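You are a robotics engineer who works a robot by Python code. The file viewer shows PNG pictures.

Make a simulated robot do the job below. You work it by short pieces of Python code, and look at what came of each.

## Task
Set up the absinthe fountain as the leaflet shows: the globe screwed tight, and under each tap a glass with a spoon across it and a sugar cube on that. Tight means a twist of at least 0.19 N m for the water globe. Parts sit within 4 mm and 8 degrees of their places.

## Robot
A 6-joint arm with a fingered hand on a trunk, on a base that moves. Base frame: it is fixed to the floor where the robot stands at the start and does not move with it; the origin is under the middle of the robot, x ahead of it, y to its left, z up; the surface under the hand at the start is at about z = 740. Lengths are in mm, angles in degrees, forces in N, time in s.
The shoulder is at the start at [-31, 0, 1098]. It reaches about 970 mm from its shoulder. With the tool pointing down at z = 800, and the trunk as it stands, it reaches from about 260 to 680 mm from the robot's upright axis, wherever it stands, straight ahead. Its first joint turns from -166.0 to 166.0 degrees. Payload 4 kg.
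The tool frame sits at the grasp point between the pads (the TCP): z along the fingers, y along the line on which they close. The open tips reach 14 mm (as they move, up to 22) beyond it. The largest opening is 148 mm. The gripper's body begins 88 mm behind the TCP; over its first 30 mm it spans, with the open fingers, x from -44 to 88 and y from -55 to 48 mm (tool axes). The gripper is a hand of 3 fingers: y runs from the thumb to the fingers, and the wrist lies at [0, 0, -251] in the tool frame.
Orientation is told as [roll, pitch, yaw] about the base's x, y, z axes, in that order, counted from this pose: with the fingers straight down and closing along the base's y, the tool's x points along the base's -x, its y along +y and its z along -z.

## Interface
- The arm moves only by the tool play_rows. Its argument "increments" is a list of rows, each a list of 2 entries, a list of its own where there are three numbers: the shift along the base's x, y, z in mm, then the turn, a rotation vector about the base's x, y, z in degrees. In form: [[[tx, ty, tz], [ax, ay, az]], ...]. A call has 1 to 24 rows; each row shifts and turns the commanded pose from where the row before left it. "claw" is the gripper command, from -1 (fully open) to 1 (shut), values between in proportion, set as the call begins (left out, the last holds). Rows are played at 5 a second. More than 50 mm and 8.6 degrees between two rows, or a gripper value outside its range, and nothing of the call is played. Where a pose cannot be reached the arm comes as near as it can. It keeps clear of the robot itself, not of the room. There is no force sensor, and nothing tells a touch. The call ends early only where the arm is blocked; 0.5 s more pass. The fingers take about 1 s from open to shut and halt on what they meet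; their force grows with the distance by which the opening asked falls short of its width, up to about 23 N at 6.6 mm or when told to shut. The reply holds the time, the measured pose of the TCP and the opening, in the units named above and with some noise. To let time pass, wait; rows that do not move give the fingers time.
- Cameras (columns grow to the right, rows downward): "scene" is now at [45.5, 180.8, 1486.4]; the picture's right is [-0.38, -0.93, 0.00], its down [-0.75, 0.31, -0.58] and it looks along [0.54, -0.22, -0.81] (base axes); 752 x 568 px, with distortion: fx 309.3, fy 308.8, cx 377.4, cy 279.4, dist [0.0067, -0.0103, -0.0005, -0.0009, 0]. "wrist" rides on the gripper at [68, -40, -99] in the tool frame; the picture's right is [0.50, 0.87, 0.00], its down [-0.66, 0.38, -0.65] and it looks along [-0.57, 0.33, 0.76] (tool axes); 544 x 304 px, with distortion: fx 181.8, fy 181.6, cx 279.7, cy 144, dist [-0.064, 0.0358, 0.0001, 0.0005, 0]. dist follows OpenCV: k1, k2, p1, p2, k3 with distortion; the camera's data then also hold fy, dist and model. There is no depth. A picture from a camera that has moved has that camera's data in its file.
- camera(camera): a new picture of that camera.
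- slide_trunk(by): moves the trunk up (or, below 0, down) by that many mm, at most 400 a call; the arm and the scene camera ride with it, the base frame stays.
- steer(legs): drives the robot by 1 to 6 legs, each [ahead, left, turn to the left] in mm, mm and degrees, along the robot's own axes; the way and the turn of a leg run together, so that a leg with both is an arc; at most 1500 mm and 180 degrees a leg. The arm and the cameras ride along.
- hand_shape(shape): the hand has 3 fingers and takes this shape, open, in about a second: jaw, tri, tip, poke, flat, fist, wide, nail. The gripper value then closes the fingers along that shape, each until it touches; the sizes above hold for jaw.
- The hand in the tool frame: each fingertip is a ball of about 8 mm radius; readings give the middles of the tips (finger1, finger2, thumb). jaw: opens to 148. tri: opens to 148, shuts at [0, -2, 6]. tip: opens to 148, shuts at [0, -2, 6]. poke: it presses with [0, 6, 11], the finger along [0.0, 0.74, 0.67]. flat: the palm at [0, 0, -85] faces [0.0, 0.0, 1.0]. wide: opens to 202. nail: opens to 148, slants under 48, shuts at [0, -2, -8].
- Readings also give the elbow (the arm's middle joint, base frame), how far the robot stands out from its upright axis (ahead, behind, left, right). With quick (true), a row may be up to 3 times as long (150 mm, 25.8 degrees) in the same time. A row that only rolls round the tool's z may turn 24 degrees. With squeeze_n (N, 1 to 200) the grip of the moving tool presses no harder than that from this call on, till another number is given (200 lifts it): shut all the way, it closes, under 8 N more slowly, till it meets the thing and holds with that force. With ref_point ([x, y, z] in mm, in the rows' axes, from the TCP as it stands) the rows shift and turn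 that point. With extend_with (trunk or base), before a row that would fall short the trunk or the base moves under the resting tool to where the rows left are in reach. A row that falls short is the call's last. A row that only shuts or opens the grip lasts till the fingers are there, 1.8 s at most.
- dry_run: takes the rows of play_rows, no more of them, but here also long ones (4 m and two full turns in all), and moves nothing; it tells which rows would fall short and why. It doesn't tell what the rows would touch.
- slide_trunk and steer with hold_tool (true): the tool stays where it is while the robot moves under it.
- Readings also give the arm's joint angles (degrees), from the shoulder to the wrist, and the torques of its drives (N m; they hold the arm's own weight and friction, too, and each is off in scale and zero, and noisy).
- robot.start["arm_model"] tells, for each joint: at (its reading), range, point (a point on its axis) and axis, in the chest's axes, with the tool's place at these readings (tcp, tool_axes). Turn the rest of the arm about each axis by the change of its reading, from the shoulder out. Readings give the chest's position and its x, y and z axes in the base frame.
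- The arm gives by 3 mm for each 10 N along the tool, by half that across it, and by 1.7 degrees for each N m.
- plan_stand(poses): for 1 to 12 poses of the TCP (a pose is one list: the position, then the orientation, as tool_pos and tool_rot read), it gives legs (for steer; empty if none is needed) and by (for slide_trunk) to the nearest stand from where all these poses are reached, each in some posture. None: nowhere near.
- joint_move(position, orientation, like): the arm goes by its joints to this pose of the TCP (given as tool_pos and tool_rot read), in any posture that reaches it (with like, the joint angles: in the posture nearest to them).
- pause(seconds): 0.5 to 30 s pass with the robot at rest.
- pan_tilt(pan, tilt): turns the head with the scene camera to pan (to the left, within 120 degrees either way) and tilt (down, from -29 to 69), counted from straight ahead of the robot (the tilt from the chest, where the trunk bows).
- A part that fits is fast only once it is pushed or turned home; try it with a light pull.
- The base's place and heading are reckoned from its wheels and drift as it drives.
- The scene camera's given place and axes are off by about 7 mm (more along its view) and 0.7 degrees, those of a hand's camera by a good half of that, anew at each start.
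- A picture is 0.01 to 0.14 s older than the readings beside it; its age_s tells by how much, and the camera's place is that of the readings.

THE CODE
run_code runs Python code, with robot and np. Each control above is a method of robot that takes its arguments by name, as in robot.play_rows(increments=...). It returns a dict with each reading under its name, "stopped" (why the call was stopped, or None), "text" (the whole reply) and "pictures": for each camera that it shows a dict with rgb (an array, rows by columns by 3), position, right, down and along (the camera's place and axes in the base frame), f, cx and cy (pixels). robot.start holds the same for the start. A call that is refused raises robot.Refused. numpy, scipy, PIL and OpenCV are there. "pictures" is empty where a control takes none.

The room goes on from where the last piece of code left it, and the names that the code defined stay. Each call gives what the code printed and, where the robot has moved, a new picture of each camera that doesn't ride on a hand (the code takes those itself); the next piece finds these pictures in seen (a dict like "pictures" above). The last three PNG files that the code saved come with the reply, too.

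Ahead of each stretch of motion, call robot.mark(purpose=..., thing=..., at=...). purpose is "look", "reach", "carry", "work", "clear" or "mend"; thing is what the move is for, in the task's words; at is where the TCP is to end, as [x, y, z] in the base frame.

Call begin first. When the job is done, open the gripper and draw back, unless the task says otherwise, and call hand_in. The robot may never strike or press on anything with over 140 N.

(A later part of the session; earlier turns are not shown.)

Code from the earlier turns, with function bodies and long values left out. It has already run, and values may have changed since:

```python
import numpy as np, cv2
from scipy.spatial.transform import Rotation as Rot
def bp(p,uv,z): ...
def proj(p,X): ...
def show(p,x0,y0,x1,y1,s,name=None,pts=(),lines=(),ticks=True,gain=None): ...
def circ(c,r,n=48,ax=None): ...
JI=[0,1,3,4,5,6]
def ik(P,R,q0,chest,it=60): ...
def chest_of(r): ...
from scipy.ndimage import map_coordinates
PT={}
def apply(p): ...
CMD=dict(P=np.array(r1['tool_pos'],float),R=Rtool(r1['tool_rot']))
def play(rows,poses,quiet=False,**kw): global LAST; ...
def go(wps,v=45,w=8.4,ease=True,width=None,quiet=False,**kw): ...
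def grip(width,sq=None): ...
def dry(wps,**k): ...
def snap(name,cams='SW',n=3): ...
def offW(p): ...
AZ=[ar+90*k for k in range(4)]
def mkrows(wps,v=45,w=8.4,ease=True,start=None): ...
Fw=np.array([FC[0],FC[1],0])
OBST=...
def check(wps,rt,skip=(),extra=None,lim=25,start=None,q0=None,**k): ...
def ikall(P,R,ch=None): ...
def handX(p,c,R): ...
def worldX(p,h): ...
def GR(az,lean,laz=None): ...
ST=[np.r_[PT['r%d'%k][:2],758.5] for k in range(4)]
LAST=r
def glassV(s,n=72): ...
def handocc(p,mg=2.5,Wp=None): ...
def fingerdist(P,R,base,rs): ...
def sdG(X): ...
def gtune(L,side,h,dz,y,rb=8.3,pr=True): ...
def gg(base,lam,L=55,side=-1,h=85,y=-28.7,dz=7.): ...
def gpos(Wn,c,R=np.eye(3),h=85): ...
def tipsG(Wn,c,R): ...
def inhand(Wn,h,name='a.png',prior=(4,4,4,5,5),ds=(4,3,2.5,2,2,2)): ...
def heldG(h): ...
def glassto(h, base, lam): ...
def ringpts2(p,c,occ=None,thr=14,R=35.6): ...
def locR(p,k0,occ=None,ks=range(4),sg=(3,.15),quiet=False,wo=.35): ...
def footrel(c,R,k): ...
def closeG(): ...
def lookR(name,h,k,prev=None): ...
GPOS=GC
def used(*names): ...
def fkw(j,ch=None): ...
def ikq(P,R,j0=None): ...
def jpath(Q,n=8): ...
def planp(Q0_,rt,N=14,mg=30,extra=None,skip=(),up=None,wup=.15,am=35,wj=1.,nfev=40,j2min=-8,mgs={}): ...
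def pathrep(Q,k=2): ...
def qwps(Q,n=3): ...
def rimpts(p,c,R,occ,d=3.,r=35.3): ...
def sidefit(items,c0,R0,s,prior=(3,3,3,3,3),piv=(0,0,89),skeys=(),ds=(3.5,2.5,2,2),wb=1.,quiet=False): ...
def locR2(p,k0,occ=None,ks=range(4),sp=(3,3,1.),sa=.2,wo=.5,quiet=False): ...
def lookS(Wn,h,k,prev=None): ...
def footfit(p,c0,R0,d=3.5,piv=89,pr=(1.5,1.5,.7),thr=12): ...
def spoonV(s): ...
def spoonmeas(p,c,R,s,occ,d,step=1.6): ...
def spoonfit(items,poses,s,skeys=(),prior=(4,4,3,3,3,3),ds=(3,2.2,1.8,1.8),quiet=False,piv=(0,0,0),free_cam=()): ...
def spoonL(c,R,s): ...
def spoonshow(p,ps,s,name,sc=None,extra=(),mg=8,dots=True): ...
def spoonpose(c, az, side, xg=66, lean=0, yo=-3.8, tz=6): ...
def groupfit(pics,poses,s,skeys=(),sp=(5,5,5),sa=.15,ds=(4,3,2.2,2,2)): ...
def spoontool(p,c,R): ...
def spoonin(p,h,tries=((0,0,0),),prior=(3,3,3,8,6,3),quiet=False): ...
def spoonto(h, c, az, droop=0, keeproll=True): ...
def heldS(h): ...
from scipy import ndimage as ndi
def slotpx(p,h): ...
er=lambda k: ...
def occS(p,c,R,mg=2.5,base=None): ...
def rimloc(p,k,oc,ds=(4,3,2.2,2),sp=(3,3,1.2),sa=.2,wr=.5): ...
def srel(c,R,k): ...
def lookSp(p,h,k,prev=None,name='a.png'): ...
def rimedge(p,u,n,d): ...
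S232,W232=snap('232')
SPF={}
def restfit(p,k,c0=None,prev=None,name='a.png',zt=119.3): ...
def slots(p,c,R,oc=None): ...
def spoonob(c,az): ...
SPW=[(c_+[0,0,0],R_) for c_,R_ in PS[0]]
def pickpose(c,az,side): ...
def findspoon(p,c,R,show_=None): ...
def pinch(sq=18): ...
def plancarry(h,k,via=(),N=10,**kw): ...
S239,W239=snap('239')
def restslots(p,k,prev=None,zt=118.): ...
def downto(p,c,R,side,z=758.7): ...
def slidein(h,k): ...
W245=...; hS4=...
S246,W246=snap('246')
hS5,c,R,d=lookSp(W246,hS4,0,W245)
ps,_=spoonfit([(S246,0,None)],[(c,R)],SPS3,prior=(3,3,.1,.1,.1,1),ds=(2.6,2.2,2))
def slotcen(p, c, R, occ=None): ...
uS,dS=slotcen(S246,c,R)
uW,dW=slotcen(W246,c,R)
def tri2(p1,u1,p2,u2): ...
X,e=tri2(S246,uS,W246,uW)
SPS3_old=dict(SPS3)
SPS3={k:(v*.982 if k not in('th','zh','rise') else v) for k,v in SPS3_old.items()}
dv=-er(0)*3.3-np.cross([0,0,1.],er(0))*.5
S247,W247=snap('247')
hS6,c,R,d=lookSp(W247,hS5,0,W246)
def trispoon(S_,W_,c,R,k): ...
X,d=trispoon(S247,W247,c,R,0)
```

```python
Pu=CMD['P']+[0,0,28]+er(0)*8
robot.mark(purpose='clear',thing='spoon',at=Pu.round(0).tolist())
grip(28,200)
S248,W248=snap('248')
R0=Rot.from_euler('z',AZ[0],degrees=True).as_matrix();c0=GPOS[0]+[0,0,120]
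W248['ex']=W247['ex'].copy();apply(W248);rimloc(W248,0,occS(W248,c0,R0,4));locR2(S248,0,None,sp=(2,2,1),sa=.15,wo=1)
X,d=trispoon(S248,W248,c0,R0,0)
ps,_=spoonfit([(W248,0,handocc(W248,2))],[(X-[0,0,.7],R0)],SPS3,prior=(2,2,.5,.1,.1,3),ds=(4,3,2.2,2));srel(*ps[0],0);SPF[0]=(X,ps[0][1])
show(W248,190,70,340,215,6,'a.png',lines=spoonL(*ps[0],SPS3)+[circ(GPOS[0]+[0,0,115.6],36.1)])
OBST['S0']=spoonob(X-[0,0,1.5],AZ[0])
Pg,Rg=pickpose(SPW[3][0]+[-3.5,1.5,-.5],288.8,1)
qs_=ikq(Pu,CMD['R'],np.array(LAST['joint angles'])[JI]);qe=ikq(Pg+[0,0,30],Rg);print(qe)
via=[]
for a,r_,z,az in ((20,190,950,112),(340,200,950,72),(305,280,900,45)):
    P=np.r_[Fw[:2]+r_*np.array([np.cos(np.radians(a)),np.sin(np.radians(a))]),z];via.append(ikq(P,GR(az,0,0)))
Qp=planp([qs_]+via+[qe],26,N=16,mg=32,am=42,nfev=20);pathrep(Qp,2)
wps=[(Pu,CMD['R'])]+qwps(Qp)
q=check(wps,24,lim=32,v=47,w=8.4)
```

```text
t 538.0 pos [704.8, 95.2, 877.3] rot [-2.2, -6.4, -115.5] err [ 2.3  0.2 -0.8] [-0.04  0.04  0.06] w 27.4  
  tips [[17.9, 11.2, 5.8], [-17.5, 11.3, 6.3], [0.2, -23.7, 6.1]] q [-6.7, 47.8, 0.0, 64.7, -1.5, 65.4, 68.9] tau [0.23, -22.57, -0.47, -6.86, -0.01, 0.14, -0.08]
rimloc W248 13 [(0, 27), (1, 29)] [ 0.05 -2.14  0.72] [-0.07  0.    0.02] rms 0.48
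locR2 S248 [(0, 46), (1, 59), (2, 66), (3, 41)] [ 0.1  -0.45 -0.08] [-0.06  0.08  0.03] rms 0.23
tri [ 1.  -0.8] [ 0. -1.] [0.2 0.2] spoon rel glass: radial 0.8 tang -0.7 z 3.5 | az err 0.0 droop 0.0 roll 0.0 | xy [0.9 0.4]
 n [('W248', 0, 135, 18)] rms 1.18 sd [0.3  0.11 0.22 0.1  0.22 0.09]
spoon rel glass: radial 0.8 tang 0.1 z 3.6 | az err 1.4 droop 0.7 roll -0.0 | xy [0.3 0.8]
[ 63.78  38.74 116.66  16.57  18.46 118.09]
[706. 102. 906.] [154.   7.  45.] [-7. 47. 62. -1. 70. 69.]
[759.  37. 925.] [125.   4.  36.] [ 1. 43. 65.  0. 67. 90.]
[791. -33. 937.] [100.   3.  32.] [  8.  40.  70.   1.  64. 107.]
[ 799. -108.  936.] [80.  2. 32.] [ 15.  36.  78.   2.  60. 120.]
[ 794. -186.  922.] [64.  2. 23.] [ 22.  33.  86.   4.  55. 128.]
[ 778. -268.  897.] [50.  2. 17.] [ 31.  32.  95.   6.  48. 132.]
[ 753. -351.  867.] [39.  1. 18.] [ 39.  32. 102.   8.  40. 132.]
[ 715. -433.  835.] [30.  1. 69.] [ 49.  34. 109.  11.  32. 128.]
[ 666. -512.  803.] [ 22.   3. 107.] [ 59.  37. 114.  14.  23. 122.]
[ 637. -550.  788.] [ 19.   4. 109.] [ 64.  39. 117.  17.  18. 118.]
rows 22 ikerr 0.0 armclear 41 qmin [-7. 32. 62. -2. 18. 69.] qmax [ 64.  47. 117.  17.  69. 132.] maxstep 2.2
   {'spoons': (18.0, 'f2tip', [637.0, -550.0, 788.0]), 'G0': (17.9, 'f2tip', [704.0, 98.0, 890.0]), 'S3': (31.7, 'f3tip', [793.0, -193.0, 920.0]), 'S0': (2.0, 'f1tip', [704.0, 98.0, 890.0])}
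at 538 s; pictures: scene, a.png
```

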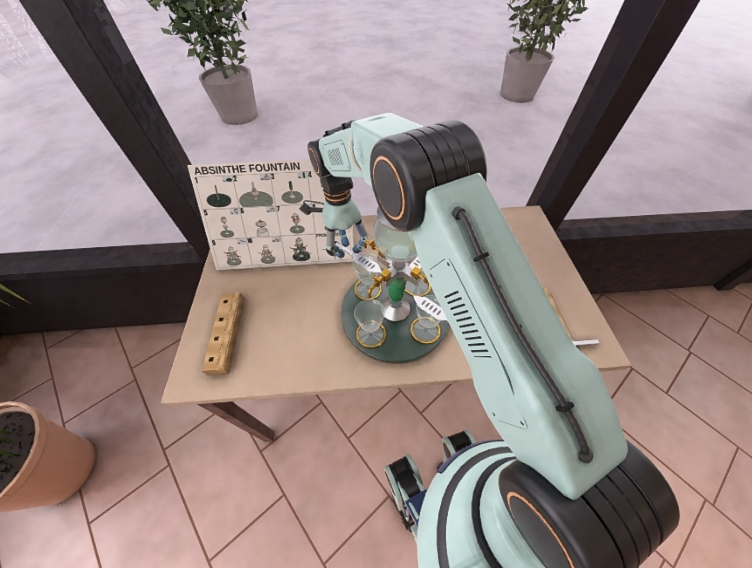

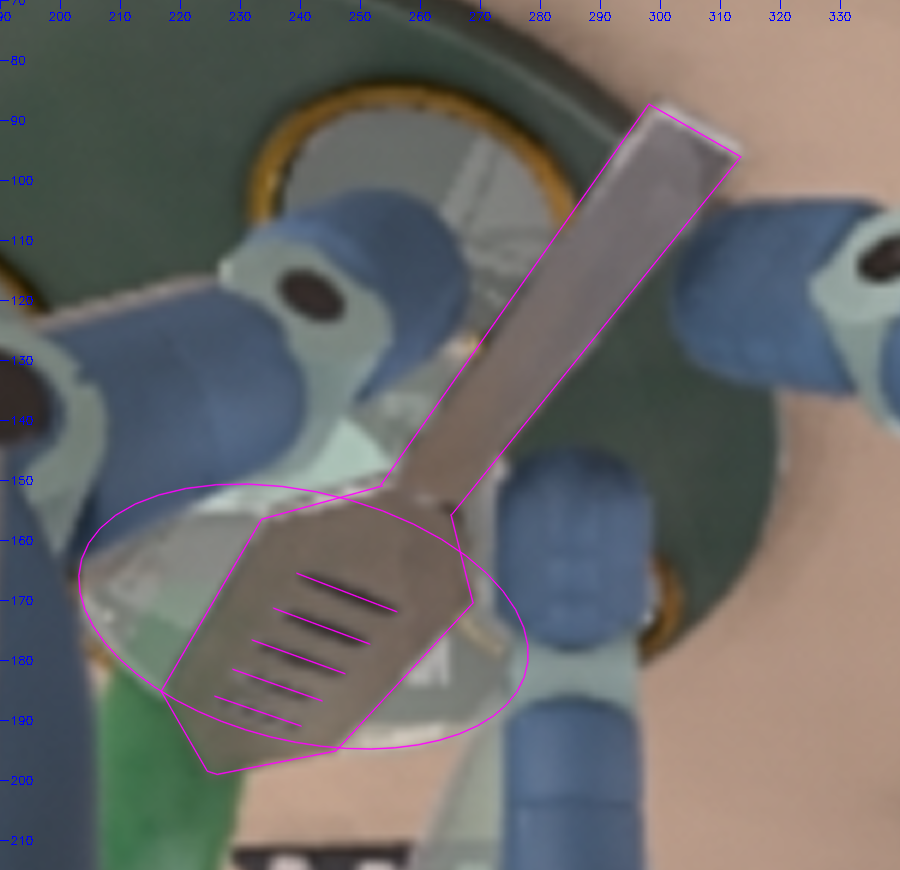

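```python
dry(wps,v=47)
go([(Pu,CMD['R'])],v=15)
robot.mark(purpose='reach',thing='spoon',at=Pg.round(0).tolist())
go(wps[1:],v=45,w=8.4,width=33)
SPS3_new=dict(SPS3);SPS3=SPS3_old
W249=snap('249','W')
(c,R),_,_=findspoon(W249,*SPW[3],'b.png');print(c.round(1),offW(W249))
def pickpose(c,az,side): return spoonpose(c,az,side,xg=74.6,lean=-4,yo=-8.0,tz=4.9)
if np.abs(spoonfit.x[:3]).max()<4:
    downto(W249,c,R,1)
    W250=snap('250','W')
    (c,R),k_,g=findspoon(W250,c,R,'a.png');hS0=handX(W250,c,R);print(c.round(1),offW(W250))
```

```text
every row is in reach
fingertips at the last pose, as now bent (base frame): [[634.0, -572.0, 783.0], [622.0, -538.0, 780.0], [660.0, -544.0, 782.0]]
t 538.8 pos [706.7, 101.1, 905.0] rot [-2.2, -6.3, -115.5] err [ 0.7 -1.1 -1.1] [ 0.05 -0.01  0.06] w 27.8  
  tips [[19.0, 11.0, 6.7], [-17.5, 11.3, 6.3], [0.3, -21.9, 6.0]] q [-6.9, 46.9, 0.0, 61.4, -1.4, 69.5, 69.0] tau [-0.16, -22.29, -0.63, -7.02, -0.04, 0.25, -0.05]
t 543.8 pos [639.2, -550.2, 787.4] rot [-0.1, 3.8, 108.8] err [ 1.9  0.2 -0.7] [ 0.21 -0.05 -0.02] w 32.2  
  tips [[20.5, 12.3, 6.0], [-21.9, 12.6, 5.3], [0.3, -23.6, 5.5]] q [63.6, 39.1, 0.0, 116.0, 16.8, 18.8, 117.9] tau [2.4, -17.54, -0.22, -4.12, -0.12, -0.07, -0.07]
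 n [('W249', 0, 149, 25)] rms 0.62 sd [0.2  0.14 0.52 0.4  0.26 0.08]
[ 0.13  0.15  1.6   0.27 -0.52  0.43]
grip at x=73.5 of spoon; handle at tool y -6.8 z 31.5; yaw -0.3 pitch(blade down+) -3.3 roll -0.0
[ 624.1 -480.2  754.7] [ 3.75  0.55 -1.3 ]
[ 637.23 -553.46  760.88]
t 545.1 pos [638.6, -554.3, 758.6] rot [0.0, 3.8, 108.9] err [ 1.4 -0.8 -0.1] [ 0.17  0.04 -0.33] w 32.7  
  tips [[20.5, 12.3, 6.0], [-19.3, 12.1, 5.2], [0.3, -23.6, 5.5]] q [63.6, 43.3, 0.0, 114.7, 19.4, 16.2, 115.1] tau [2.73, -16.8, -0.27, -3.1, 0.06, 0.17, -0.12]
 n [('W250', 0, 171, 25)] rms 0.67 sd [0.18 0.12 0.37 0.53 0.2  0.09]
[-1.2  -1.62 -1.72 -1.46  0.26 -0.26]
grip at x=77.4 of spoon; handle at tool y -8.3 z 5.1; yaw 0.0 pitch(blade down+) -3.7 roll 1.2
[ 622.5 -479.5  753.3] [ 2.44 -1.51  0.01]
at 545 s; pictures: scene, b.png, a.png
```

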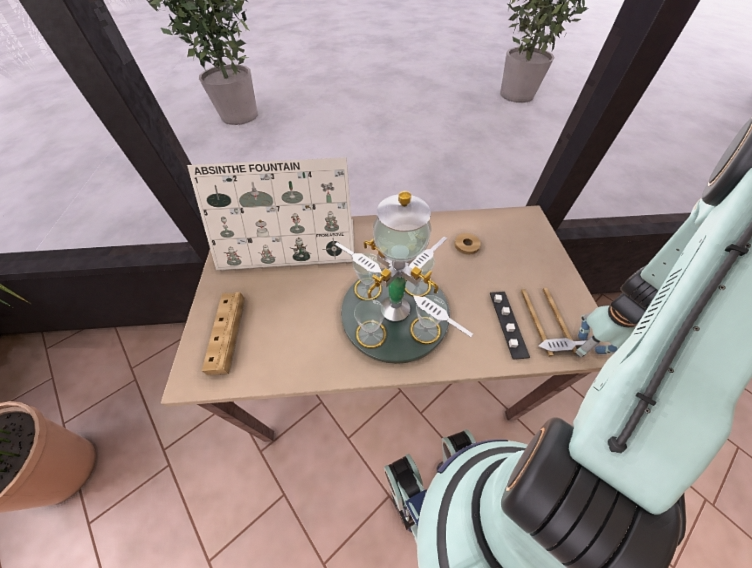

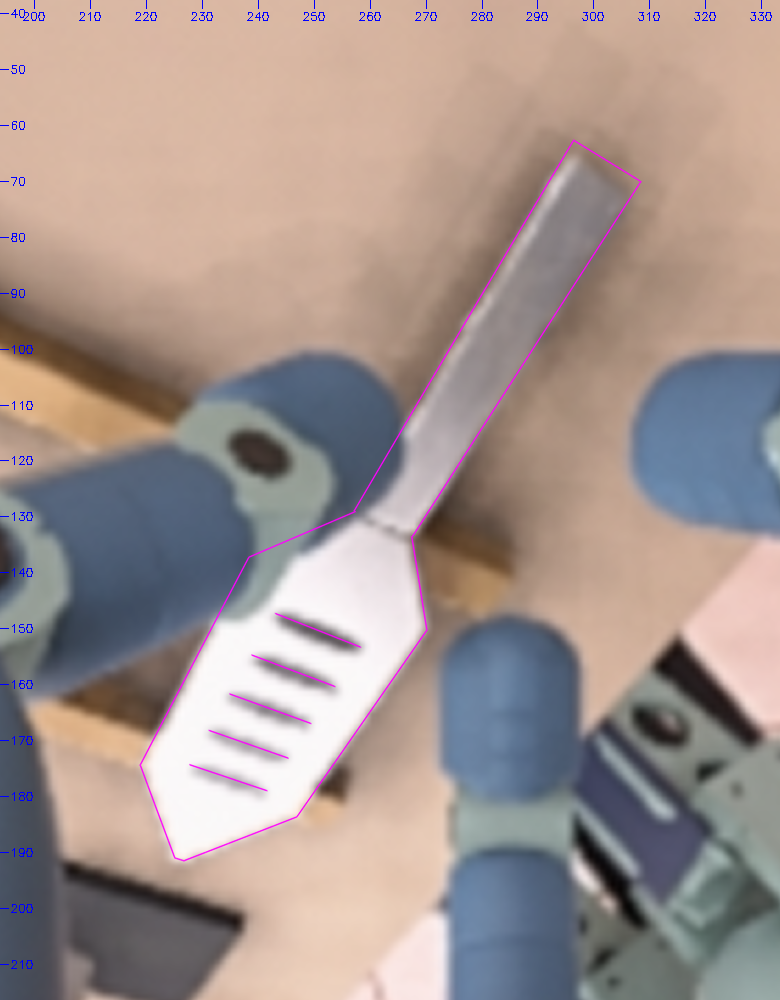

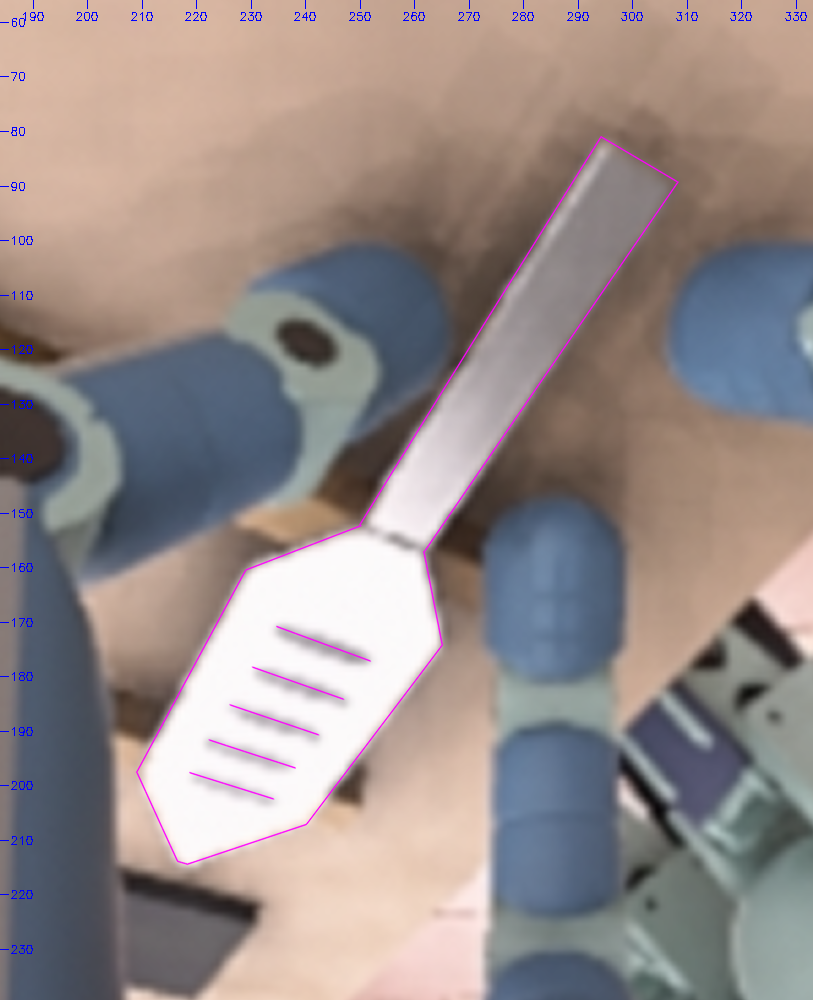

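```python
pinch(19)
SPS3=SPS3_new
hS0n=(hS0[0]+(np.array([68,-40,-99])-hS0[0])*.018,hS0[1])
W251=snap('251','W');hS1,c,R=spoonin(W251,hS0n,((3.5,0,0),(3.5,2,0),(3.5,-3,0),(3.5,0,5),(3.5,0,-5)))
robot.mark(purpose='carry',thing='spoon',at=spoonpose(ST[1]+[0,0,117],AZ[1],1,xg=75)[0].round(0).tolist())
if abs(np.degrees(np.arcsin(R[2,0])))<4:
    go([(CMD['P']+[0,0,18],CMD['R'])],v=6,ease=False)
    W252=snap('252','W')
    hS2,c,R=spoonin(W252,hS1,((0,0,0),(0,3,0),(0,6,0),(0,9,0)));print([round(float((c+R@[x,0,0])[2]),1) for x in (-50,-30,0,40,72,110)])
    show(W252,180,60,340,240,5,'a.png',lines=spoonL(c,R,SPS3))
    viaF=[]
    for P,a in (([590,-370,930],(45,0,0)),([500,-190,1010],(70,0,0)),([440,-40,990],(120,0,0)),([400,40,940],(200,0,0))):
        print(P,ikall(np.array(P,float),GR(*a)))
else: show(W251,180,60,340,240,5,'a.png',lines=spoonL(c,R,SPS3))
```

```text
t 546.2 pos [638.6, -554.3, 758.2] rot [0.0, 3.9, 108.9] err [ 1.4 -0.8 -0.5] [ 0.08  0.01 -0.33] w 14.5  
  tips [[12.0, 6.6, 6.2], [-14.5, 7.9, 5.6], [-0.3, -17.8, 6.2]] q [63.6, 43.3, 0.0, 114.7, 19.6, 16.1, 115.0] tau [2.73, -17.57, -0.67, -3.66, -0.09, -0.01, -0.07]
t 547.8 pos [638.6, -554.3, 758.2] rot [0.0, 3.9, 108.9] err [ 1.4 -0.8 -0.5] [ 0.08  0.01 -0.33] w 12.0  
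  tips [[4.7, 5.2, 4.3], [-7.3, 4.5, 3.2], [-0.3, -14.2, 5.3]] q [63.6, 43.3, 0.0, 114.7, 19.6, 16.0, 115.0] tau [2.41, -17.85, -0.64, -3.71, 0.01, -0.08, -0.1]
inliers 96/116  xg 71.6 y -6.2 z -3.4 | in hand yaw 1.8 droop -3.3 roll 5.1 | world droop 0.7 roll -5.1
t 548.8 pos [637.9, -554.4, 775.4] rot [-0.2, 3.9, 109.4] err [ 0.7 -0.9 -1.3] [ 0.15 -0.18  0.19] w 11.5  
  tips [[4.3, 3.6, 4.1], [-8.7, 3.6, 3.2], [-0.3, -14.2, 5.3]] q [64.0, 40.8, 0.0, 115.5, 18.0, 17.6, 115.8] tau [2.73, -17.19, -0.34, -4.15, -0.14, 0.04, 0.0]
inliers 93/112  xg 76.1 y -5.3 z 0.6 | in hand yaw 1.7 droop 0.1 roll 6.9 | world droop 4.1 roll -6.6
[766.3, 767.8, 769.9, 772.8, 775.1, 777.8]
[590, -370, 930] [ 46.   8. 133.  12.  33. 116.]
[500, -190, 1010] [  9. -13. 138.   2.  46. 135.]
[440, -40, 990] [-21.  -2. 131.  -5.  43. 120.]
[400, 40, 940] [-33.  11. 124.  -8.  38.  54.]
at 549 s; pictures: scene, a.png
```

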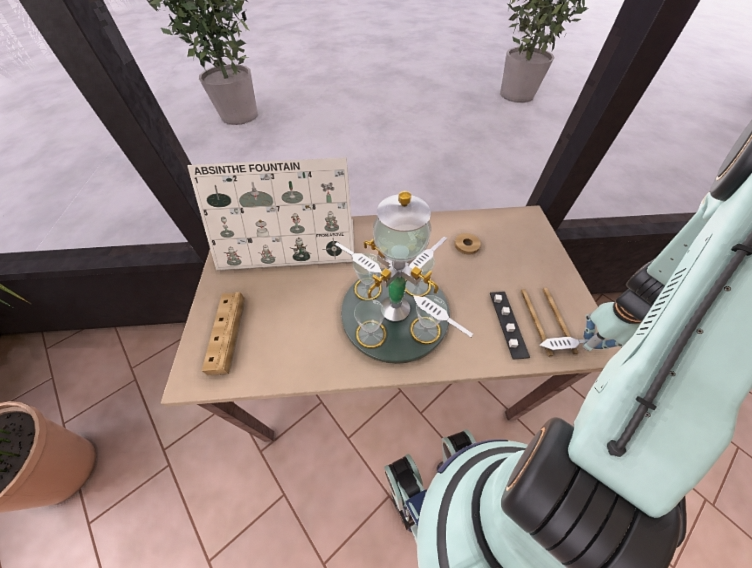

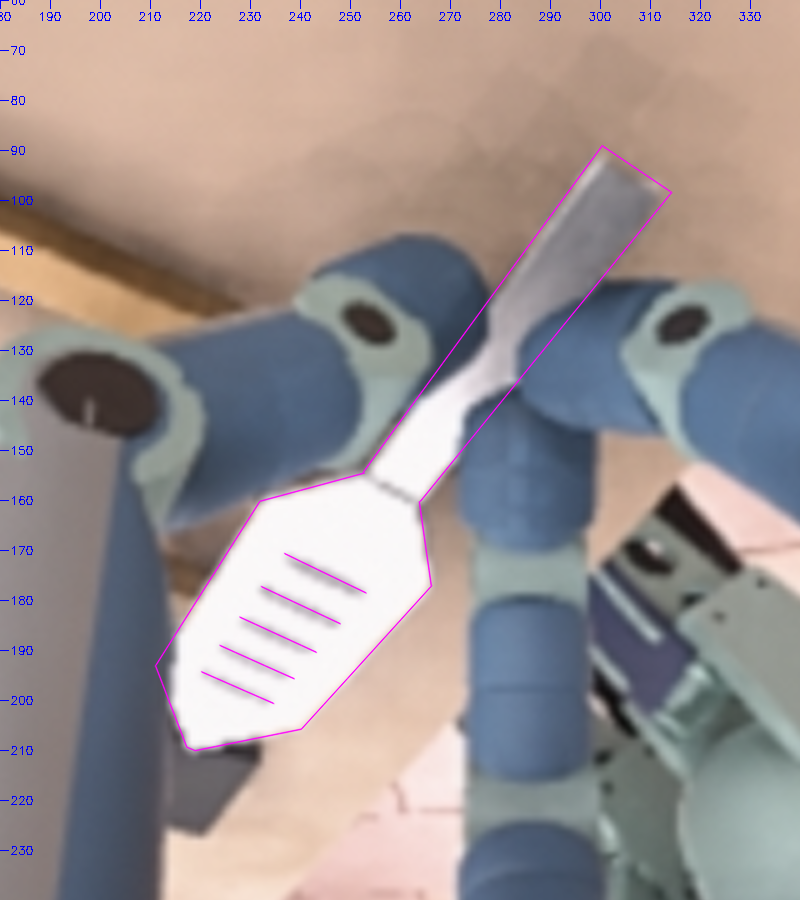

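```python
viaF=[ikq(np.array(P,float),GR(*a)) for P,a in (([590,-370,900],(45,0,0)),([500,-190,950],(80,0,0)),([440,-40,960],(125,0,0)),([395,40,930],(200,0,0)))]
print(np.round(viaF))
wps=plancarry(hS2,1,viaF,N=20,am=40,j2min=-7);print(planp.cost);print(len(mkrows(wps[:-2],v=42,w=8.4)[0]))
```

```text
[[ 45.  12. 134.  13.  28. 114.]
 [  9.  -5. 143.   2.  33. 125.]
 [-21.   1. 133.  -5.  38. 116.]
 [-33.  12. 125.  -8.  36.  55.]]
[ 637. -554.  797.] [ 19.   4. 109.] [ 64.  38. 117.  16.  20. 118.]
[ 650. -475.  852.] [ 23.   6. 200.] [ 59.  27. 123.  30.  24. 107.]
[ 635. -406.  891.] [ 31.   7. 211.] [ 52.  17. 129.  29.  26. 107.]
[ 607. -340.  922.] [ 41.   7. 220.] [ 44.   8. 135.  25.  28. 110.]
[ 569. -275.  946.] [ 53.   7. 231.] [ 33.  -0. 140.  20.  30. 113.]
[ 519. -207.  959.] [ 70.   6. 256.] [ 18.  -6. 143.  15.  32. 116.]
[ 448. -118.  962.] [ 98.   7. 295.] [ -4.  -7. 143.  11.  34. 114.]
[410. -53. 960.] [130.   7. 309.] [-19.  -3. 139.   7.  34.  99.]
[394. -14. 949.] [161.   7. 340.] [-25.   4. 133.   5.  37.  75.]
[392.  11. 934.] [194.   7.  13.] [-28.  10. 127.   2.  40.  49.]
[401.  36. 915.] [228.   6.  44.] [-31.  16. 122.  -4.  40.  22.]
[409.  53. 906.] [245.   3.  65.] [-32.  18. 120.  -7.  38.   8.]
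rows 54 ikerr 0.0 armclear 78 qmin [-32.  -8. 116.  -7.  19.  -1.] qmax [ 64.  39. 144.  31.  41. 117.] maxstep 2.6
   {'table': (34.4, 'f2tip', [637.0, -554.0, 789.0]), 'stem': (30.0, 'held', [465.0, 25.0, 883.0]), 'globe': (21.2, 'cam', [466.0, -143.0, 962.0]), 'spoons': (19.4, 'f2tip', [637.0, -554.0, 789.0]), 'T1': (30.6, 'held', [409.0, 51.0, 907.0]), 'G1': (8.2, 'held', [465.0, 25.0, 883.0]), 'body': (30.4, 'held', [466.0, -143.0, 962.0])}
18.338601294885823
33
at 549 s; pictures: none, as the robot has not moved
```

```python
viaF=[ikq(np.array(P,float),GR(*a)) for P,a in (([600,-370,890],(35,5,200)),([505,-205,925],(62,6,250)),([450,-110,930],(85,6,280)),([405,-30,930],(135,5,310)),([392,20,925],(200,5,10)))]
def plancarry2(h,k,via=(),N=10,mg=32,**kw):
    ex=heldS(h);cT=GPOS[k]+[0,0,119.5]+np.array([-.5,2.2,0])
    Pa,Ra=spoonto(h,cT+er(k)*62+[0,0,30],AZ[k])
    P0=CMD['P']+[0,0,20];qs_=ikq(P0,CMD['R'],np.array(LAST['joint angles'])[JI])
    Qp=planp([qs_]+list(via)+[ikq(Pa,Ra)],[8,8,15],N=N,mg=mg,extra=ex,nfev=30,up=h[1][:,2],wup=.15,**kw);pathrep(Qp,3)
    wps=[(P0,CMD['R'])]+qwps(Qp,2)
    check(wps,[8,8,15],extra=ex,lim=45,v=42,w=8.4);return wps
wps=plancarry2(hS2,1,viaF,N=32,am=40,j2min=-7,mgs=dict(G1=28,globe=36,body=36))
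```

```text
Traceback (most recent call last):
  File "code427", line 1, in <module>
    viaF=[ikq(np.array(P,float),GR(*a)) for P,a in (([600,-370,890],(35,5,200)),([505,-205,925],(62,6,250)),([450,-110,930],(85,6,280)),([405,-30,930],(135,5,310)),([392,20,925],(200,5,10)))]
          ~~~^^^^^^^^^^^^^^^^^^^^^^^^^^
  File "code344", line 6, in ikq
    q,e=ik(P,R,qfull(j0),chest_of(LAST));assert e<.5,e
               ~~~~~^^^^
  File "code229", line 6, in qfull
    q=np.zeros(7);q[JI]=j;return q
                  ~^^^^
ValueError: could not convert string to float: 'none 4'
at 549 s; pictures: none, as the robot has not moved
```

```python
q_=np.array(LAST['joint angles'],float);viaF=[]
for P,R_ in wps[3:-4:6]:
    q_,e=ik(P,R_,q_,chest_of(LAST));viaF.append(q_[JI].copy())
def plancarry2(h,k,via=(),N=10,mg=32,**kw):
    ex=heldS(h);cT=GPOS[k]+[0,0,119.5]+np.array([-.5,2.2,0])
    Pa,Ra=spoonto(h,cT+er(k)*62+[0,0,30],AZ[k])
    P0=CMD['P']+[0,0,20];qs_=ikq(P0,CMD['R'],np.array(LAST['joint angles'])[JI])
    Qp=planp([qs_]+list(via)+[ikq(Pa,Ra)],[8,8,15],N=N,mg=mg,extra=ex,nfev=30,up=h[1][:,2],wup=.1,**kw);pathrep(Qp,3)
    wps=[(P0,CMD['R'])]+qwps(Qp,2)
    check(wps,[8,8,15],extra=ex,lim=45,v=42,w=8.4);return wps
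wps2=plancarry2(hS2,1,viaF,N=32,am=40,j2min=-8,mgs=dict(G1=28,globe=35,body=35))
```

```text
[ 637. -554.  797.] [ 19.   4. 109.] [ 64.  38. 117.  16.  20. 118.]
[ 647. -470.  848.] [ 25.   5. 197.] [ 58.  27. 123.  28.  23. 107.]
[ 634. -396.  887.] [ 33.   7. 213.] [ 51.  18. 130.  29.  25. 106.]
[ 607. -327.  918.] [ 43.   7. 222.] [ 42.   9. 135.  25.  27. 110.]
[ 570. -263.  942.] [ 52.   7. 231.] [ 31.   0. 140.  20.  29. 116.]
[ 521. -204.  960.] [ 63.   6. 255.] [ 18.  -6. 143.  14.  33. 124.]
[ 452. -152.  966.] [ 77.   7. 327.] [  2.  -8. 143.  10.  39. 129.]
[424. -88. 966.] [106.   7. 308.] [-12.  -7. 142.   8.  35. 116.]
[414. -39. 959.] [138.   7. 316.] [-20.  -1. 136.   7.  35.  92.]
[406.  -8. 945.] [172.   7. 351.] [-24.   6. 130.   4.  38.  64.]
[404.  18. 926.] [208.   6.  26.] [-28.  13. 124.  -0.  40.  36.]
[409.  53. 907.] [245.   3.  65.] [-32.  18. 120.  -7.  38.   8.]
rows 34 ikerr 0.0 armclear 111 qmin [-32.  -8. 116.  -7.  19.   8.] qmax [ 64.  39. 143.  30.  40. 129.] maxstep 2.5
   {'table': (34.4, 'f2tip', [637.0, -554.0, 789.0]), 'globe': (33.3, 'cam', [440.0, -139.0, 966.0]), 'tray': (35.8, 'held', [637.0, -554.0, 789.0]), 'spoons': (19.4, 'f2tip', [637.0, -554.0, 789.0]), 'T2': (40.3, 'f3mid', [530.0, -213.0, 958.0]), 'T1': (29.8, 'held', [409.0, 50.0, 908.0]), 'G1': (31.6, 'held', [409.0, 53.0, 907.0]), 'S2': (31.7, 'held', [620.0, -356.0, 905.0]), 'body': (34.4, 'held', [440.0, -139.0, 966.0])}
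at 549 s; pictures: none, as the robot has not moved
```

```python
rows,poses=mkrows(wps2,v=42,w=8.4)
print(robot.dry_run(increments=rows[:24])['text'])
play(rows,poses)
W253=snap('253','W',n=2)
hS3,c,R=spoonin(W253,hS2,((0,0,0),(0,3,0),(0,6,0),(0,10,0)))
show(W253,180,60,340,240,5,'b.png',lines=spoonL(c,R,SPS3))
```

```text
every row is in reach
fingertips at the last pose, as now bent (base frame): [[412.0, -10.0, 942.0], [410.0, -22.0, 943.0], [393.0, -10.0, 943.0]]
t 556.4 pos [408.8, 51.6, 907.0] rot [-3.6, 0.2, -24.4] err [-0.5 -1.   0.3] [-0.07  0.19  0.1 ] w 11.3  
  tips [[4.3, 3.6, 4.1], [-8.4, 2.7, 3.9], [0.2, -16.1, 5.9]] q [-31.3, 18.0, 0.0, 119.5, -7.0, 38.7, 6.9] tau [-0.68, -13.95, -0.39, -5.27, 0.06, 0.2, -0.03]
inliers 87/110  xg 78.7 y -5.2 z 2.4 | in hand yaw 2.4 droop 3.0 roll 2.8 | world droop 3.0 roll 0.7
at 556 s; pictures: scene, b.png
```

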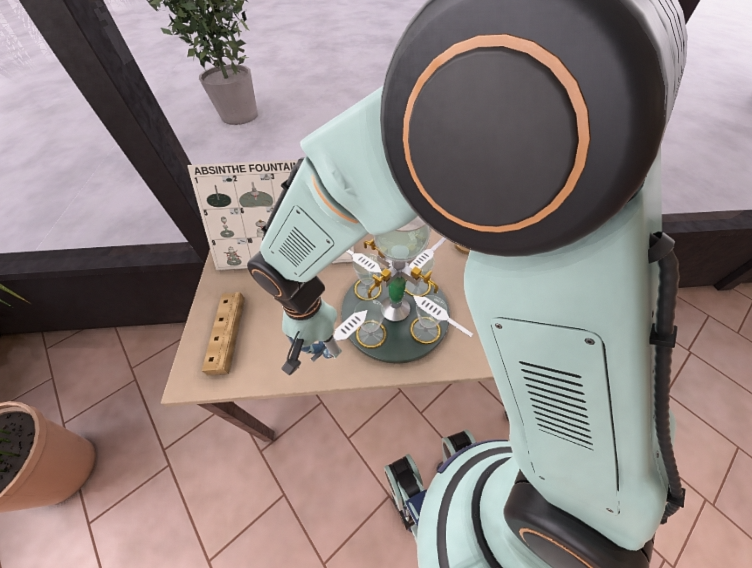

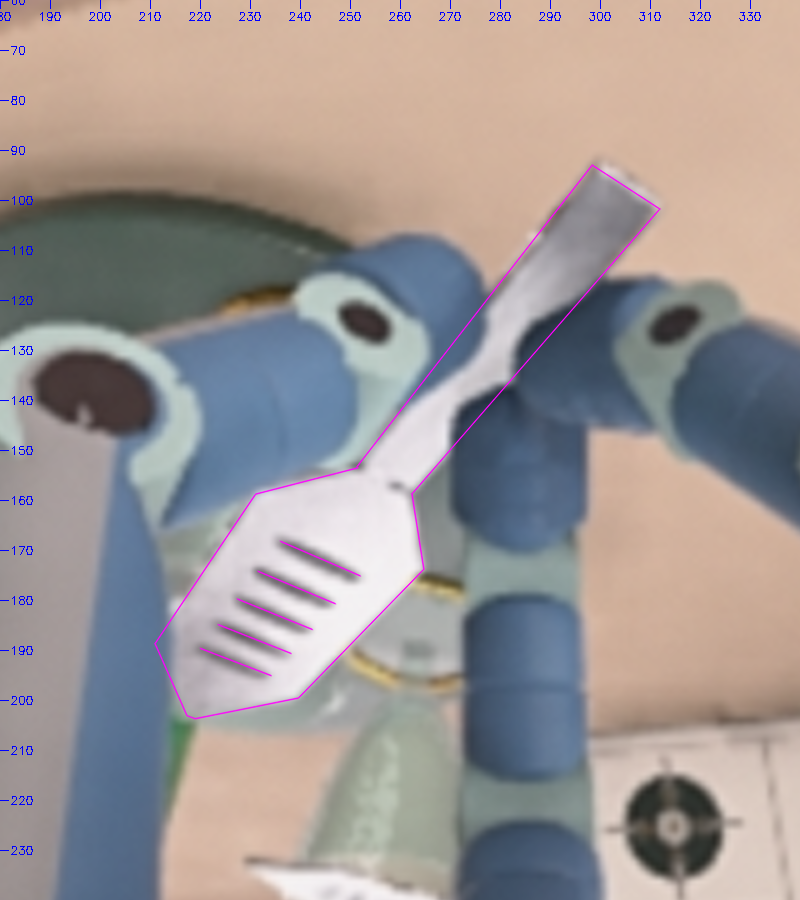

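```python
def slidein(h,k):
    cT=GPOS[k]+[0,0,119.5]+np.array([-.5,2.,0]);w_=[spoonto(h,cT+er(k)*25+[0,0,19],AZ[k]),spoonto(h,cT+[0,0,7],AZ[k])]
    check(w_,[8,8,15],extra=heldS(h),lim=25);go(w_,v=18,w=3)
slidein(hS3,1)
S254,W254=snap('254')
locR2(W254,1,occS(W254,*worldX(W254,hS3)))
hS4,c,R,d=lookSp(W254,hS3,1)
locR2(S254,1,None,sp=(2,2,1),sa=.15,wo=1)
X,d=trispoon(S254,W254,c,R,1)
show(S254,320,275,410,360,11,'c.png',lines=spoonL(X,R,SPS3)+[circ(GPOS[k]+[0,0,116.1],36.1) for k in range(4)])
```

```text
rows 2 ikerr 0.0 armclear 93 qmin [-31.  18. 120. -13.  33.   5.] qmax [-25.  19. 122.  -9.  37.   9.] maxstep 1.8
   {'G1': (9.0, 'held', [462.0, 26.0, 886.0])}
t 557.8 pos [463.8, 24.9, 885.0] rot [-1.8, -2.8, -24.0] err [ 1.5 -1.2 -0.7] [-0.15  0.22 -0.16] w 11.3  
  tips [[4.3, 3.6, 4.1], [-8.4, 2.7, 3.9], [0.2, -16.1, 5.9]] q [-24.4, 19.4, 0.0, 121.6, -12.3, 32.9, 4.4] tau [-0.2, -14.13, -0.47, -4.46, -0.11, 0.02, -0.03]
locR2 W254 [(1, 30), (2, 37)] [-0.4   0.07  0.47] [-0.02 -0.08  0.01] rms 0.14
rimloc W254 6 [(1, 29), (2, 37)] [ 1.15  0.14 -5.15] [-0.15 -0.55 -0.33] rms 0.91
old: spoon rel glass: radial -2.8 tang -0.0 z 4.2 | az err -0.2 droop -0.3 roll -0.8 | xy [ 2.5 -1.2]
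inliers 90/102  xg 79.1 y -4.4 z 3.1 | in hand yaw 2.9 droop 3.1 roll 1.9 | world droop -0.3 roll 0.1
spoon rel glass: radial -3.2 tang -0.0 z 3.5 | az err -0.8 droop -0.3 roll 0.1 | xy [ 2.9 -1.4]
hand off [ 3.2 -2.9 -5.9]
locR2 S254 [(0, 46), (1, 48), (2, 66), (3, 38)] [ 0.66 -0.52 -0.11] [-0.09  0.06 -0.  ] rms 0.24
tri [ 1.2 -1.8] [0.  0.2] [0.9 0.9] spoon rel glass: radial -1.2 tang -0.1 z 5.3 | az err -0.8 droop -0.3 roll 0.1 | xy [ 1.1 -0.4]
at 558 s; pictures: scene, a.png, c.png
```

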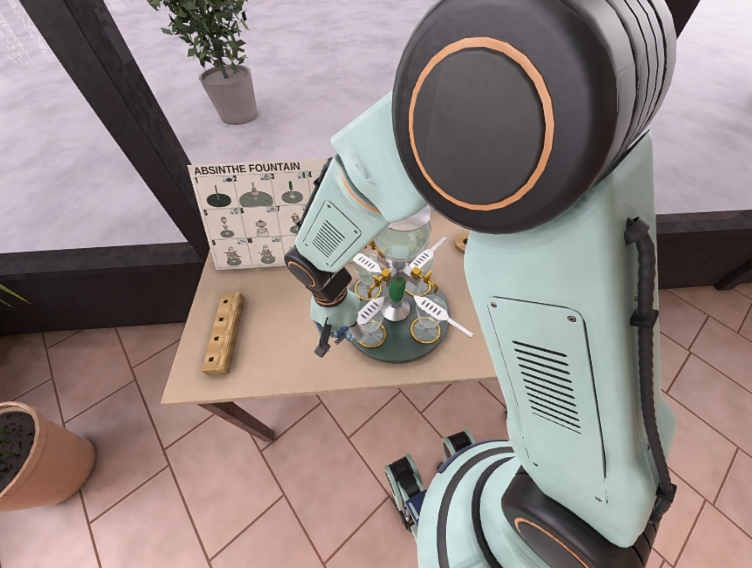

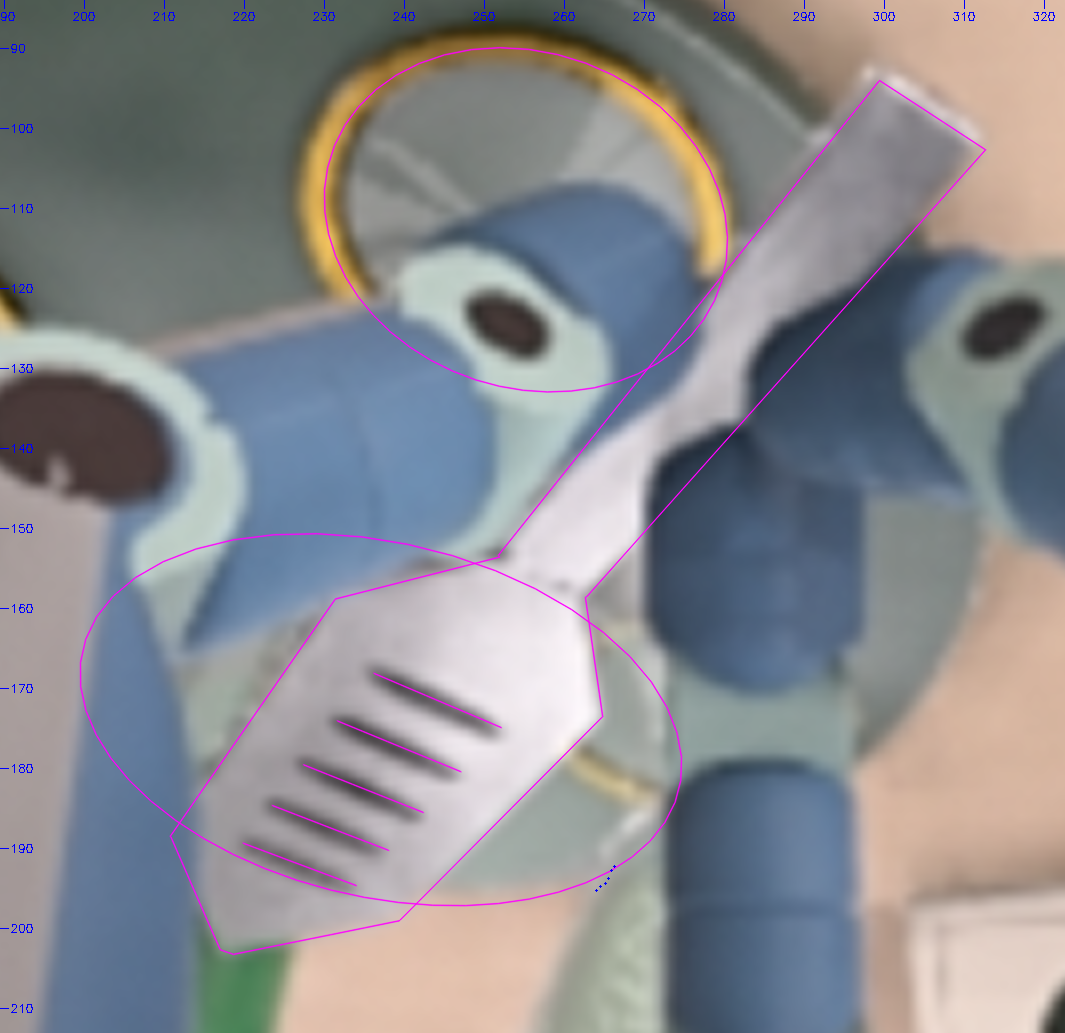

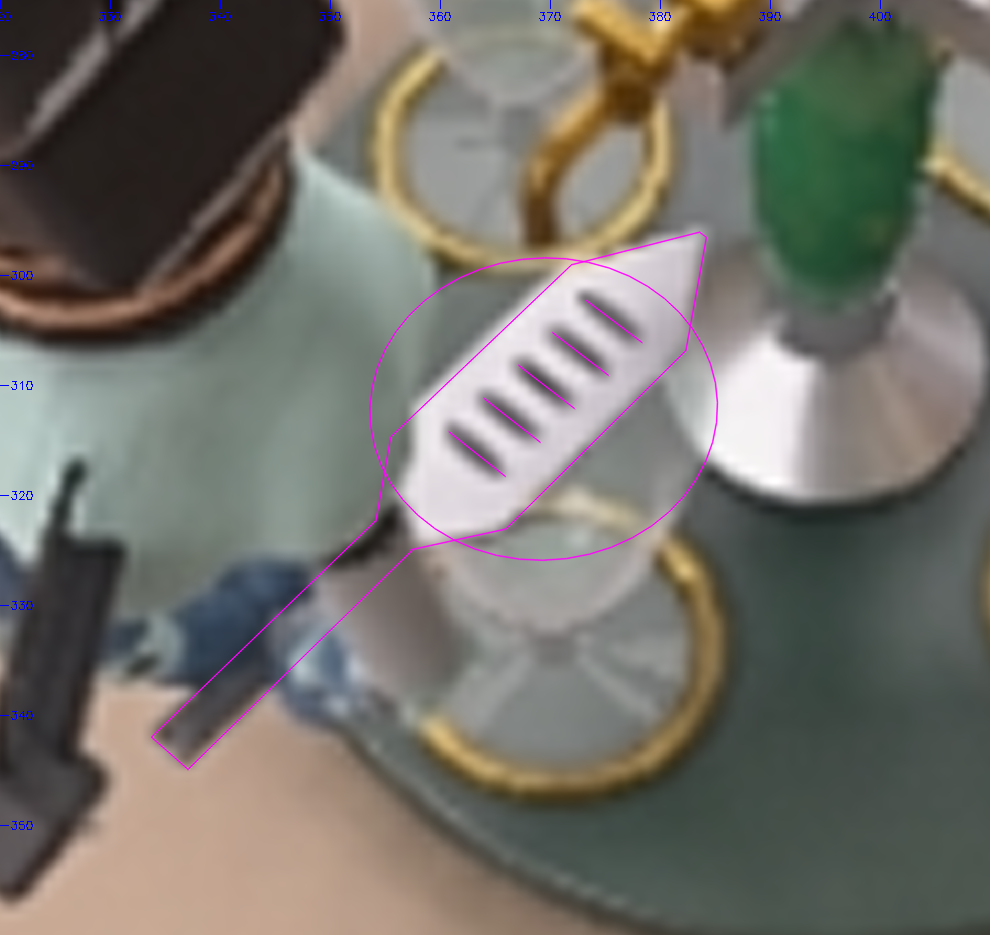

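```python
W254['ex']=np.zeros(6);apply(W254);locR2(W254,1,occS(W254,*worldX(W254,hS3)))
hS4,c,R=spoonin(W254,hS3,prior=(1,1,.7,2,1.5,1.5));srel(c,R,1)
X,d=trispoon(S254,W254,c,R,1)
ps,_=spoonfit([(S254,0,None),(W254,0,handocc(W254,2))],[(c,R)],SPS3,prior=(3,3,3,2,2,2),ds=(3,2.2,2));srel(*ps[0],1)
show(W254,190,70,340,215,6,'a.png',lines=spoonL(*ps[0],SPS3)+[circ(GPOS[1]+[0,0,115.6],36.1),circ(PT['r1'],35.6)])
```

```text
locR2 W254 [(1, 30), (2, 37)] [-0.4   0.07  0.47] [-0.02 -0.08  0.01] rms 0.14
inliers 90/102  xg 79.1 y -4.4 z 3.0 | in hand yaw 2.9 droop 3.1 roll 1.9 | world droop 0.2 roll -0.3
spoon rel glass: radial -1.1 tang -0.2 z 8.3 | az err -0.7 droop 0.2 roll -0.3 | xy [ 1.1 -0.3]
tri [1.2 0.2] [0.  0.2] [0. 0.] spoon rel glass: radial 0.5 tang 0.5 z 9.4 | az err -0.7 droop 0.2 roll -0.3 | xy [-0.7 -0.2]
 n [('S254', 0, 66, 25), ('W254', 0, 85, 21)] rms 1.21 sd [0.18 0.11 0.18 0.52 0.17 0.1 ]
spoon rel glass: radial 0.1 tang 0.2 z 9.0 | az err -0.2 droop 1.2 roll -0.4 | xy [-0.2 -0.1]
at 558 s; pictures: a.png
```

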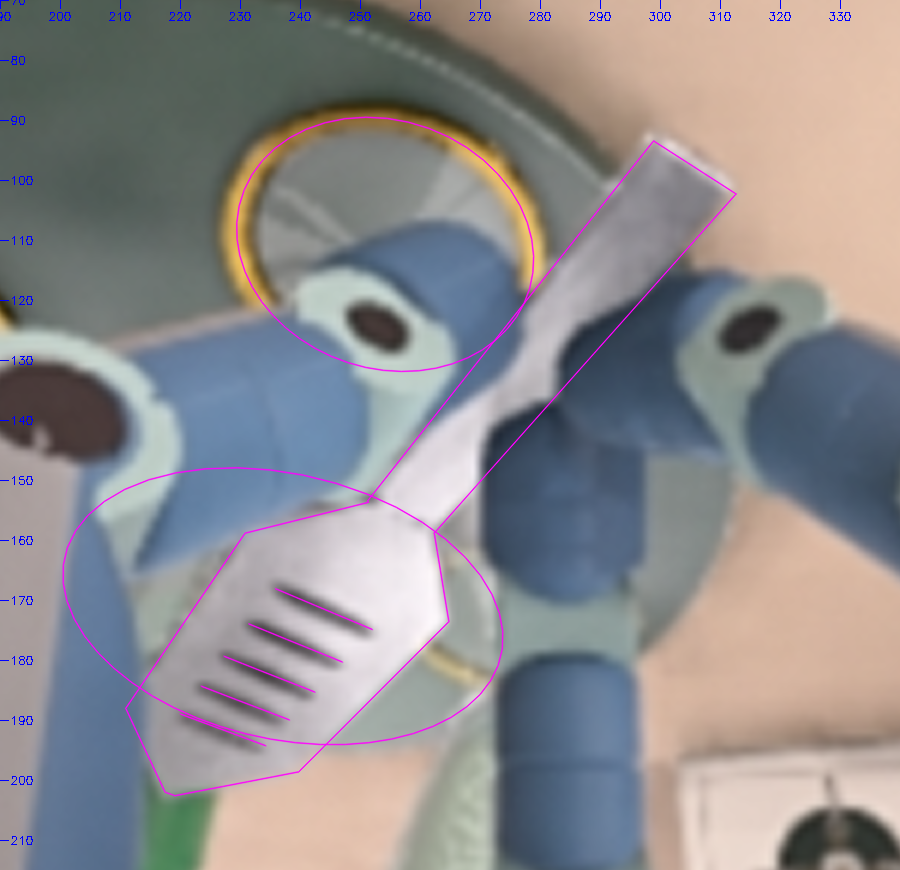

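```python
go([(CMD['P']+[.3,0,-6.0],CMD['R'])],v=3,ease=False)
S255,W255=snap('255')
W255['ex']=W254['ex'].copy();apply(W255);locR2(W255,1,occS(W255,*worldX(W255,hS4)));locR2(S255,1,None,sp=(2,2,1),sa=.15,wo=1)
hS5,c,R=spoonin(W255,hS4,prior=(1,1,.7,2,1.5,1.5));X,d=trispoon(S255,W255,c,R,1)
if np.hypot(*d[:2])<1.8 and d[2]<5.2:
    Pu=CMD['P']+[0,0,28]+er(1)*8
    robot.mark(purpose='clear',thing='spoon',at=Pu.round(0).tolist())
    grip(28,200)
    S256,W256=snap('256')
    R0=Rot.from_euler('z',AZ[1],degrees=True).as_matrix();c0=GPOS[1]+[0,0,120]
    W256['ex']=W255['ex'].copy();apply(W256);locR2(W256,1,occS(W256,c0,R0,4));locR2(S256,1,None,sp=(2,2,1),sa=.15,wo=1)
    X,d=trispoon(S256,W256,c0,R0,1)
    ps,_=spoonfit([(W256,0,handocc(W256,2))],[(X-[0,0,.7],R0)],SPS3,prior=(2,2,.5,.1,.1,3),ds=(4,3,2.2,2));srel(*ps[0],1);SPF[1]=(X,ps[0][1])
    show(W256,190,70,340,215,6,'a.png',lines=spoonL(*ps[0],SPS3)+[circ(GPOS[1]+[0,0,115.6],36.1)])
```

```text
t 558.6 pos [463.0, 24.9, 878.7] rot [-1.8, -2.9, -23.9] err [ 0.4 -1.2 -1. ] [-0.19  0.12 -0.06] w 11.3  
  tips [[4.3, 3.6, 4.1], [-8.4, 2.7, 3.9], [0.2, -16.1, 5.9]] q [-24.3, 20.2, 0.0, 121.7, -12.7, 32.0, 4.8] tau [-0.32, -15.1, -0.75, -4.14, -0.06, 0.08, -0.06]
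locR2 W255 [(1, 27), (2, 37)] [-1.58 -0.68  0.46] [ 0.01 -0.11  0.03] rms 0.21
locR2 S255 [(0, 46), (1, 47), (2, 66), (3, 37)] [ 0.38 -0.53 -0.09] [-0.08  0.07  0.02] rms 0.23
inliers 93/103  xg 79.3 y -4.2 z 3.5 | in hand yaw 3.0 droop 2.5 roll 2.0 | world droop -0.4 roll -0.3
tri [1.5 0.5] [0.  0.2] [0.1 0.1] spoon rel glass: radial 0.1 tang 0.2 z 4.2 | az err -0.8 droop -0.4 roll -0.3 | xy [-0.2 -0.1]
t 559.8 pos [463.0, 24.9, 878.9] rot [-1.8, -2.9, -23.9] err [ 0.4 -1.2 -0.8] [-0.19  0.12 -0.06] w 29.9  
  tips [[18.7, 10.9, 6.1], [-18.6, 10.9, 5.1], [-0.3, -22.5, 6.4]] q [-24.3, 20.2, 0.0, 121.7, -12.7, 32.0, 4.8] tau [-0.44, -14.45, -0.27, -4.41, -0.04, 0.08, -0.08]
locR2 W256 [(1, 24), (2, 28)] [-1.79 -0.69  0.19] [ 0.01 -0.07  0.02] rms 0.15
locR2 S256 [(0, 46), (1, 43), (2, 65), (3, 37)] [ 0.4  -0.52 -0.09] [-0.08  0.07  0.03] rms 0.23
tri [0.2 1.8] [0. 1.] [0.3 0.3] spoon rel glass: radial 0.2 tang 1.4 z 3.1 | az err 0.0 droop 0.0 roll 0.0 | xy [-0.8 -1.1]
 n [('W256', 0, 144, 25)] rms 1.18 sd [0.31 0.13 0.24 0.47 0.23 0.11]
spoon rel glass: radial -0.0 tang 1.2 z 2.9 | az err -1.2 droop -0.6 roll 0.8 | xy [-0.5 -1.1]
at 560 s; pictures: scene, a.png
```

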